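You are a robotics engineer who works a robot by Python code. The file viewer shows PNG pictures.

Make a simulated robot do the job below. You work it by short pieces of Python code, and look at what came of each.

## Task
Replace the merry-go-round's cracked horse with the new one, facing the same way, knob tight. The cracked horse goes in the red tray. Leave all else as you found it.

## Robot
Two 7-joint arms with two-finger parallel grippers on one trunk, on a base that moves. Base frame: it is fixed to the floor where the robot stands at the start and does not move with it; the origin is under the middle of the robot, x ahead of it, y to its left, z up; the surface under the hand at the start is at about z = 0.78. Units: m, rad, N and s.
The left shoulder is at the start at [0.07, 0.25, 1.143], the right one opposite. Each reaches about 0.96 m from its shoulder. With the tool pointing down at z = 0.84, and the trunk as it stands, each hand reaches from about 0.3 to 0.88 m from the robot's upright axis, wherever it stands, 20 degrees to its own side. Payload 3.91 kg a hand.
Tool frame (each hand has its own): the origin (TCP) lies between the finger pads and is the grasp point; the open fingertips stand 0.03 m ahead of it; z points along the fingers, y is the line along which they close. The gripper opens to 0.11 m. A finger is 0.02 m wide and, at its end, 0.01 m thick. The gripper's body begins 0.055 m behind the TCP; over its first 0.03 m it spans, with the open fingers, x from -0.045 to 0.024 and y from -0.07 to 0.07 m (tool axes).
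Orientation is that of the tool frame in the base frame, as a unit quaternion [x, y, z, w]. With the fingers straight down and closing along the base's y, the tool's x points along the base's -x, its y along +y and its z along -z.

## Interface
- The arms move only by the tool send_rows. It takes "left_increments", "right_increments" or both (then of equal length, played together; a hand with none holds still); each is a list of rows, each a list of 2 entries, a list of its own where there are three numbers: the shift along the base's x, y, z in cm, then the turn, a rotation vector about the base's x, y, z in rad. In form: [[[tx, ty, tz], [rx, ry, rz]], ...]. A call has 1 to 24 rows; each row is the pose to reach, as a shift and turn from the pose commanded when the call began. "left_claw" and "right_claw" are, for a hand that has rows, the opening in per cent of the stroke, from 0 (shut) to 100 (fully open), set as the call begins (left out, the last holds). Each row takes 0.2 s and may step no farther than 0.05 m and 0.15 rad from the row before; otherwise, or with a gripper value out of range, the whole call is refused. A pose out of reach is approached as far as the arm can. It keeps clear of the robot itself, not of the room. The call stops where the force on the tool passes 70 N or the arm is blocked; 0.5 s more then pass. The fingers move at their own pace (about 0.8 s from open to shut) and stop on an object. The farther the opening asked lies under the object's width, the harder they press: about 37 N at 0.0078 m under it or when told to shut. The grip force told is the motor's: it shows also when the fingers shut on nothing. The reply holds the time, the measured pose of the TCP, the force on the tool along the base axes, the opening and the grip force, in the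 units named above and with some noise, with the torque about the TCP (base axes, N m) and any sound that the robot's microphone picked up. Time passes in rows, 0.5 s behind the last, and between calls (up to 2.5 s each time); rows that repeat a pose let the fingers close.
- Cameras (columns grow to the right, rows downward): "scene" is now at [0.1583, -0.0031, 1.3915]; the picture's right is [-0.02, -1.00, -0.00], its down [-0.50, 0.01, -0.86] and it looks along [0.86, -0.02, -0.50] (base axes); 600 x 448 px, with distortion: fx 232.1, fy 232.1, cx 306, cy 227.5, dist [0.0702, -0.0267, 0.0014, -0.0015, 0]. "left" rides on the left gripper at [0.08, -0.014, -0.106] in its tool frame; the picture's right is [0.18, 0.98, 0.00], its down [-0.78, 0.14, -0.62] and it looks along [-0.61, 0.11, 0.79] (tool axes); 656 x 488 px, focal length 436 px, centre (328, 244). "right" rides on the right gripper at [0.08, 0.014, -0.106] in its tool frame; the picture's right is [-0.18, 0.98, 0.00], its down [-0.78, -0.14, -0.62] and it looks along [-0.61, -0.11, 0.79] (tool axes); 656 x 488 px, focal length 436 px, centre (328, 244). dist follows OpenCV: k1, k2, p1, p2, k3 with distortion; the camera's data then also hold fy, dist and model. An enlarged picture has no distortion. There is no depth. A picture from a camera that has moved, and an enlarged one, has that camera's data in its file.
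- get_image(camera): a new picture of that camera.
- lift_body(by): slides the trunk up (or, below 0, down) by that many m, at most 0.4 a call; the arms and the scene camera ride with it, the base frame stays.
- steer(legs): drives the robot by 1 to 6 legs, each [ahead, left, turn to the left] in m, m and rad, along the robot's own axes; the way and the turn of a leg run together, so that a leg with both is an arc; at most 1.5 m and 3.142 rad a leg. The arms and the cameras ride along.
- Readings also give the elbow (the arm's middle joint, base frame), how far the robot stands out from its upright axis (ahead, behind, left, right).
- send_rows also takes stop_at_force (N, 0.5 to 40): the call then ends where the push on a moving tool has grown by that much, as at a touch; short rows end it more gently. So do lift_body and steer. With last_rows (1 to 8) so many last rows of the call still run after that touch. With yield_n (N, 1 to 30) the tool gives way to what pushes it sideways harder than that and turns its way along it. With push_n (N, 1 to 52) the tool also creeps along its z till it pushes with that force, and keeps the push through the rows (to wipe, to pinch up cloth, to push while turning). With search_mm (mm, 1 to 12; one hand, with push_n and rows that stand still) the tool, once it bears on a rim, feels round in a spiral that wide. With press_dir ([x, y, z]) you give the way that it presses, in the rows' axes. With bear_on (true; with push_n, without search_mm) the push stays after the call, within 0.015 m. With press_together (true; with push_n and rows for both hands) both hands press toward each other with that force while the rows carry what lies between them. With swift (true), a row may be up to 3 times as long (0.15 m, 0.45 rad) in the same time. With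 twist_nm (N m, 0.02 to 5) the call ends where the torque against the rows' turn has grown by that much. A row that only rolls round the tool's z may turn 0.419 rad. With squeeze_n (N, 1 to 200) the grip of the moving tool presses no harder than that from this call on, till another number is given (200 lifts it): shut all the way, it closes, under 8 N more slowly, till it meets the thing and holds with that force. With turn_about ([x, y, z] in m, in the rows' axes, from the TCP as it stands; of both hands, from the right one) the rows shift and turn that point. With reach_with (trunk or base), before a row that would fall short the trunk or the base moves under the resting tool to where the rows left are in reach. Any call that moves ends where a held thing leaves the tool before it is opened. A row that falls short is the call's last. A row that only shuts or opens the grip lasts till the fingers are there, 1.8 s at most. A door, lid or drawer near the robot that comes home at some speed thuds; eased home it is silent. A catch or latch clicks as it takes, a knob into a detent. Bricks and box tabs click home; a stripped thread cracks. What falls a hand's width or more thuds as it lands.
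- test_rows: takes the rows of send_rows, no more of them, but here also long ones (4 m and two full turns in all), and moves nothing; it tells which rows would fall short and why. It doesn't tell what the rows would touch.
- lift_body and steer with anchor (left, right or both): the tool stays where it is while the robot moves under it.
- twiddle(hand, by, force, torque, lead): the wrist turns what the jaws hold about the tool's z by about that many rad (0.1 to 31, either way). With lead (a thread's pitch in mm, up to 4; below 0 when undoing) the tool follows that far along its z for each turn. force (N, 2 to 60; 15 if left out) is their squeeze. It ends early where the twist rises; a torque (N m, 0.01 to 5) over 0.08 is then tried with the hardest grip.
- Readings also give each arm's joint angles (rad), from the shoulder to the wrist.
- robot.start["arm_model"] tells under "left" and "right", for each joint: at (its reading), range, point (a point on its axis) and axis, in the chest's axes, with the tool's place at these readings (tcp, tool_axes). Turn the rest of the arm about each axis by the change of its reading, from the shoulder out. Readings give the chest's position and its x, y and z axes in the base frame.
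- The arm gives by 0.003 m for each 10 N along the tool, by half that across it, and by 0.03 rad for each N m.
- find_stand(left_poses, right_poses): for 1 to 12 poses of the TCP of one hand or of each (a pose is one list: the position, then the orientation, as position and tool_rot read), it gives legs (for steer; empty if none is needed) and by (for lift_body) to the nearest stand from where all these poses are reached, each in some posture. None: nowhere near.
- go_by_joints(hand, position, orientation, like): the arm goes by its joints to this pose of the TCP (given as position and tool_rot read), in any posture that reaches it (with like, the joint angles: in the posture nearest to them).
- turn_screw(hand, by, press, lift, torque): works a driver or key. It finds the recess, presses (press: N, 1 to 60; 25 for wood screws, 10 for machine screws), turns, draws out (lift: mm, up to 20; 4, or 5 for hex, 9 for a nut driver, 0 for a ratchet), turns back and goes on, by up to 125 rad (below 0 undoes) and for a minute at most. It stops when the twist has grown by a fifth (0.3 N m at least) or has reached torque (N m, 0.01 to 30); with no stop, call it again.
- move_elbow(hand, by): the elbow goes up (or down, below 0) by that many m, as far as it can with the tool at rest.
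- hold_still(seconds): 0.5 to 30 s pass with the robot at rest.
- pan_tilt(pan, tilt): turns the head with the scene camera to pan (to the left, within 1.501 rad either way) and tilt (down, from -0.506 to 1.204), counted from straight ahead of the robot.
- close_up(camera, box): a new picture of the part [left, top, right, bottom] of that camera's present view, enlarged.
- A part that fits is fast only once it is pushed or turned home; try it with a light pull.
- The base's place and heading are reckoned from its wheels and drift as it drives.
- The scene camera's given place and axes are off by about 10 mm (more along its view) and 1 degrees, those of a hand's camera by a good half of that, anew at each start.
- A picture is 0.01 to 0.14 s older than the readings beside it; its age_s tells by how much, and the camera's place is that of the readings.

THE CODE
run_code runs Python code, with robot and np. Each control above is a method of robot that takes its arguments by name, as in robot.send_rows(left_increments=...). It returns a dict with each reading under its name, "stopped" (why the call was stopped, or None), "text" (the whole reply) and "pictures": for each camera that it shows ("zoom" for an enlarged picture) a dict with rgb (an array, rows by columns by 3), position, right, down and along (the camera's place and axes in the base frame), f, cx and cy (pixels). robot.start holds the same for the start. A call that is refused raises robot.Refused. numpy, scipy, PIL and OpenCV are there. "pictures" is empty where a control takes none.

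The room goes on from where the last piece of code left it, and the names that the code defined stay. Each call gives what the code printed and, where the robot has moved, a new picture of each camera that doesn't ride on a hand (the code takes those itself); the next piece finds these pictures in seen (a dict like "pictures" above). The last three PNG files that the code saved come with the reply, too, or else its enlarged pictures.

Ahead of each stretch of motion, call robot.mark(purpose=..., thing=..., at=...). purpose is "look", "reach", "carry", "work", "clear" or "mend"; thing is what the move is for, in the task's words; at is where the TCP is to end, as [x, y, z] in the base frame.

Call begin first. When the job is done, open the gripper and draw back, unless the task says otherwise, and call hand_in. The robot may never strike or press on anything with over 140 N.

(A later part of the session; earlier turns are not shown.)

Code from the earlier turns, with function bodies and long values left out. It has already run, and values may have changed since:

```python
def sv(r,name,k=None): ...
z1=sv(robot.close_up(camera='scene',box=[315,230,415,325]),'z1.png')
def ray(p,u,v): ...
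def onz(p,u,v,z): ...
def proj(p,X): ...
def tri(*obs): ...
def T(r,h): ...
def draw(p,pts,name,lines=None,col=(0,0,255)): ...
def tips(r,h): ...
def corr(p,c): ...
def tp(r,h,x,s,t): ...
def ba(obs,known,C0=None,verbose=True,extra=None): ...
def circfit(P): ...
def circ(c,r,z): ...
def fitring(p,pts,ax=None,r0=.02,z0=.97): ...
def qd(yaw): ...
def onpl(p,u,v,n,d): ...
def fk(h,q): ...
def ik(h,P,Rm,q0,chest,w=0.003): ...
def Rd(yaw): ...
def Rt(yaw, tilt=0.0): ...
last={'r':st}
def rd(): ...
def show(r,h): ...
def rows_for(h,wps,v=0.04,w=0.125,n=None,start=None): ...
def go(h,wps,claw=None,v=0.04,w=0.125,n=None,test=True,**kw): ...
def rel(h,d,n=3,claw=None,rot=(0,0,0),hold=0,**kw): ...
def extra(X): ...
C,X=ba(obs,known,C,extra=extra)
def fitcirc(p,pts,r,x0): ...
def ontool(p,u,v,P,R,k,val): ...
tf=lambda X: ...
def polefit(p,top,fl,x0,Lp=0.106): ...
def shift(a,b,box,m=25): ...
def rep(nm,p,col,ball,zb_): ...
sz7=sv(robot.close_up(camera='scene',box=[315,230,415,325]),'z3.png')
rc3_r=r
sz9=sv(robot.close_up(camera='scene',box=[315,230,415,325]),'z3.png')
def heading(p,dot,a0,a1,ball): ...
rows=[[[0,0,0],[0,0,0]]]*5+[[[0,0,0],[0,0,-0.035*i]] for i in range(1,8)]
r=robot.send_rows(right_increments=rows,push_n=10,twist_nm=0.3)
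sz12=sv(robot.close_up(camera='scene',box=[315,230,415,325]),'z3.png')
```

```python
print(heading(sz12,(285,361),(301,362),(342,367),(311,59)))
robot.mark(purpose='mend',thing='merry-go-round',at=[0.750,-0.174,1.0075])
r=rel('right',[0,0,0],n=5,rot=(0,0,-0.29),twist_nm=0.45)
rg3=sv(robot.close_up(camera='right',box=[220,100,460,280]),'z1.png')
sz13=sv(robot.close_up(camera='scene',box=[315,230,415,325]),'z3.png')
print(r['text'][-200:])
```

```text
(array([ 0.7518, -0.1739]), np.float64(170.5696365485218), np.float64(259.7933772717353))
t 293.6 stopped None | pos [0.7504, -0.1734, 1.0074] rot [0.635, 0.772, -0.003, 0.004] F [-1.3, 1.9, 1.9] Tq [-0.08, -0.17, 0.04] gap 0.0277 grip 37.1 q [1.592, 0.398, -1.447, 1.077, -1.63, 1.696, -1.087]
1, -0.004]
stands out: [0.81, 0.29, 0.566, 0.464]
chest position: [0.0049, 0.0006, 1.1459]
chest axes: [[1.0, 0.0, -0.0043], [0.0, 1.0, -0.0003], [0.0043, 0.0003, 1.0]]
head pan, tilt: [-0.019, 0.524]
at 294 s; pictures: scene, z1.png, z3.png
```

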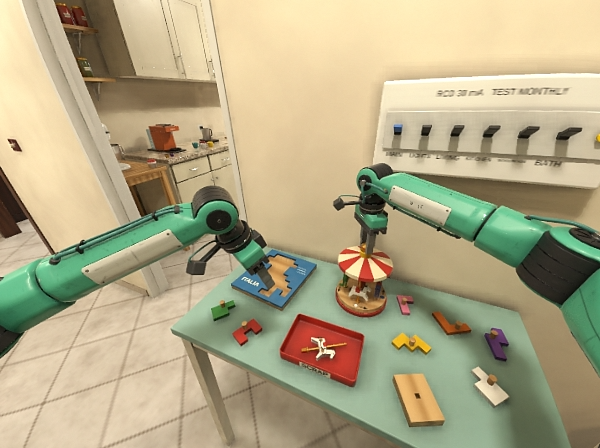

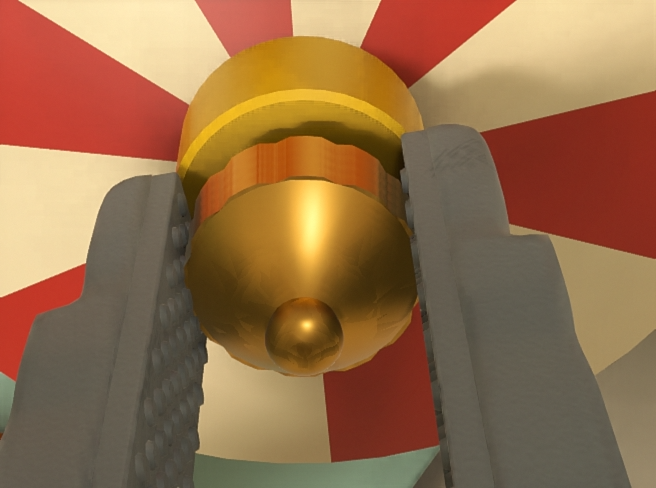

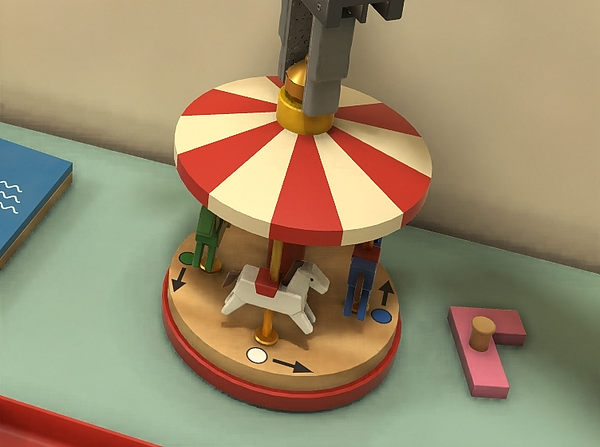

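```python
P,R=T(rd(),'right')
robot.mark(purpose='clear',thing='knob',at=[0.52,-0.33,1.04])
r=rel('right',[0,0,0],n=1,claw=50)
r=go('right',[(P+[-0.003,-0.001,0.04],R),(P+[-0.07,-0.035,0.048],R),([0.52,-0.33,1.04],Rt(-1.0))],claw=80,v=0.03)
f1=sv(robot.close_up(camera='scene',box=[342,236,390,272]),'z1.png')
f2=sv(robot.close_up(camera='scene',box=[315,230,415,325]),'z2.png')
f3=sv(robot.close_up(camera='scene',box=[170,220,560,448]),'z3.png')
```

```text
t 294.4 stopped None | pos [0.7504, -0.1739, 1.0076] rot [0.636, 0.772, -0.004, 0.004] F [-0.6, -0.2, -0.2] Tq [-0.01, -0.01, 0.01] gap 0.0547 grip 0.0 q [1.59, 0.398, -1.447, 1.079, -1.63, 1.696, -1.087]
t 298.5 stopped None | pos [0.5218, -0.3292, 1.0402] rot [0.481, 0.877, 0.005, 0.0] F [-0.4, 0.1, -0.6] Tq [0.02, 0.01, -0.04] gap 0.0873 grip 0.0 q [1.559, 1.093, -1.323, 1.969, -1.484, 1.782, -1.253]
at 299 s; pictures: scene, z1.png, z2.png, z3.png
```

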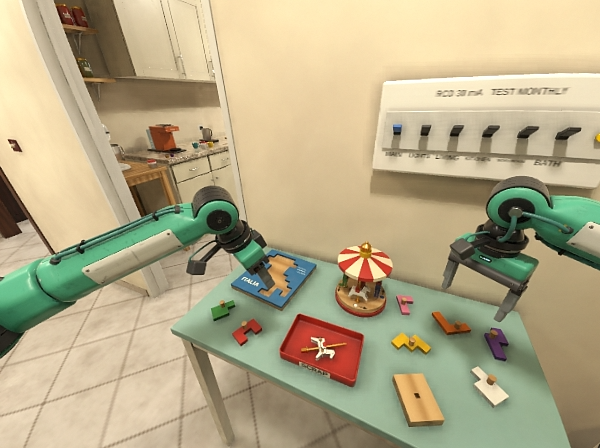

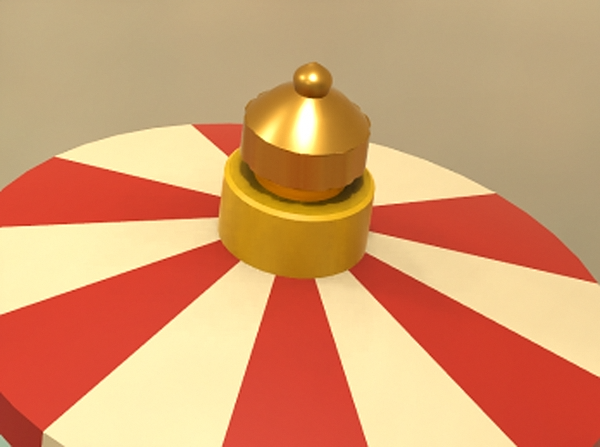

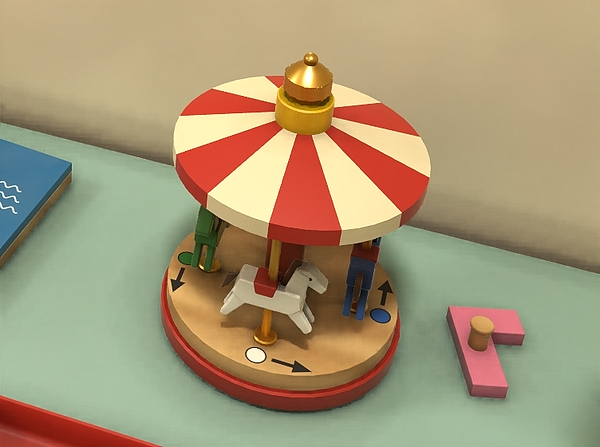

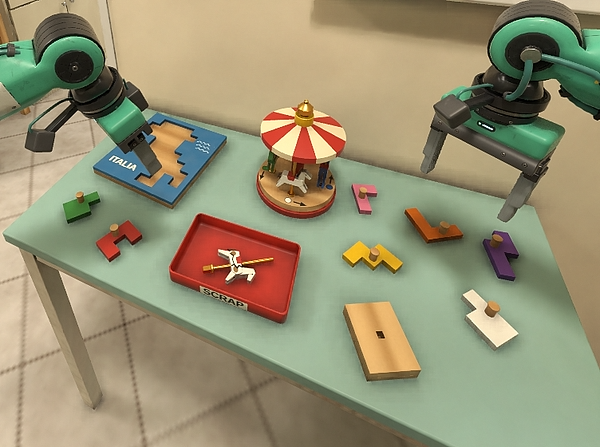

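Request:
hand_in()

```text
Handed in.
```

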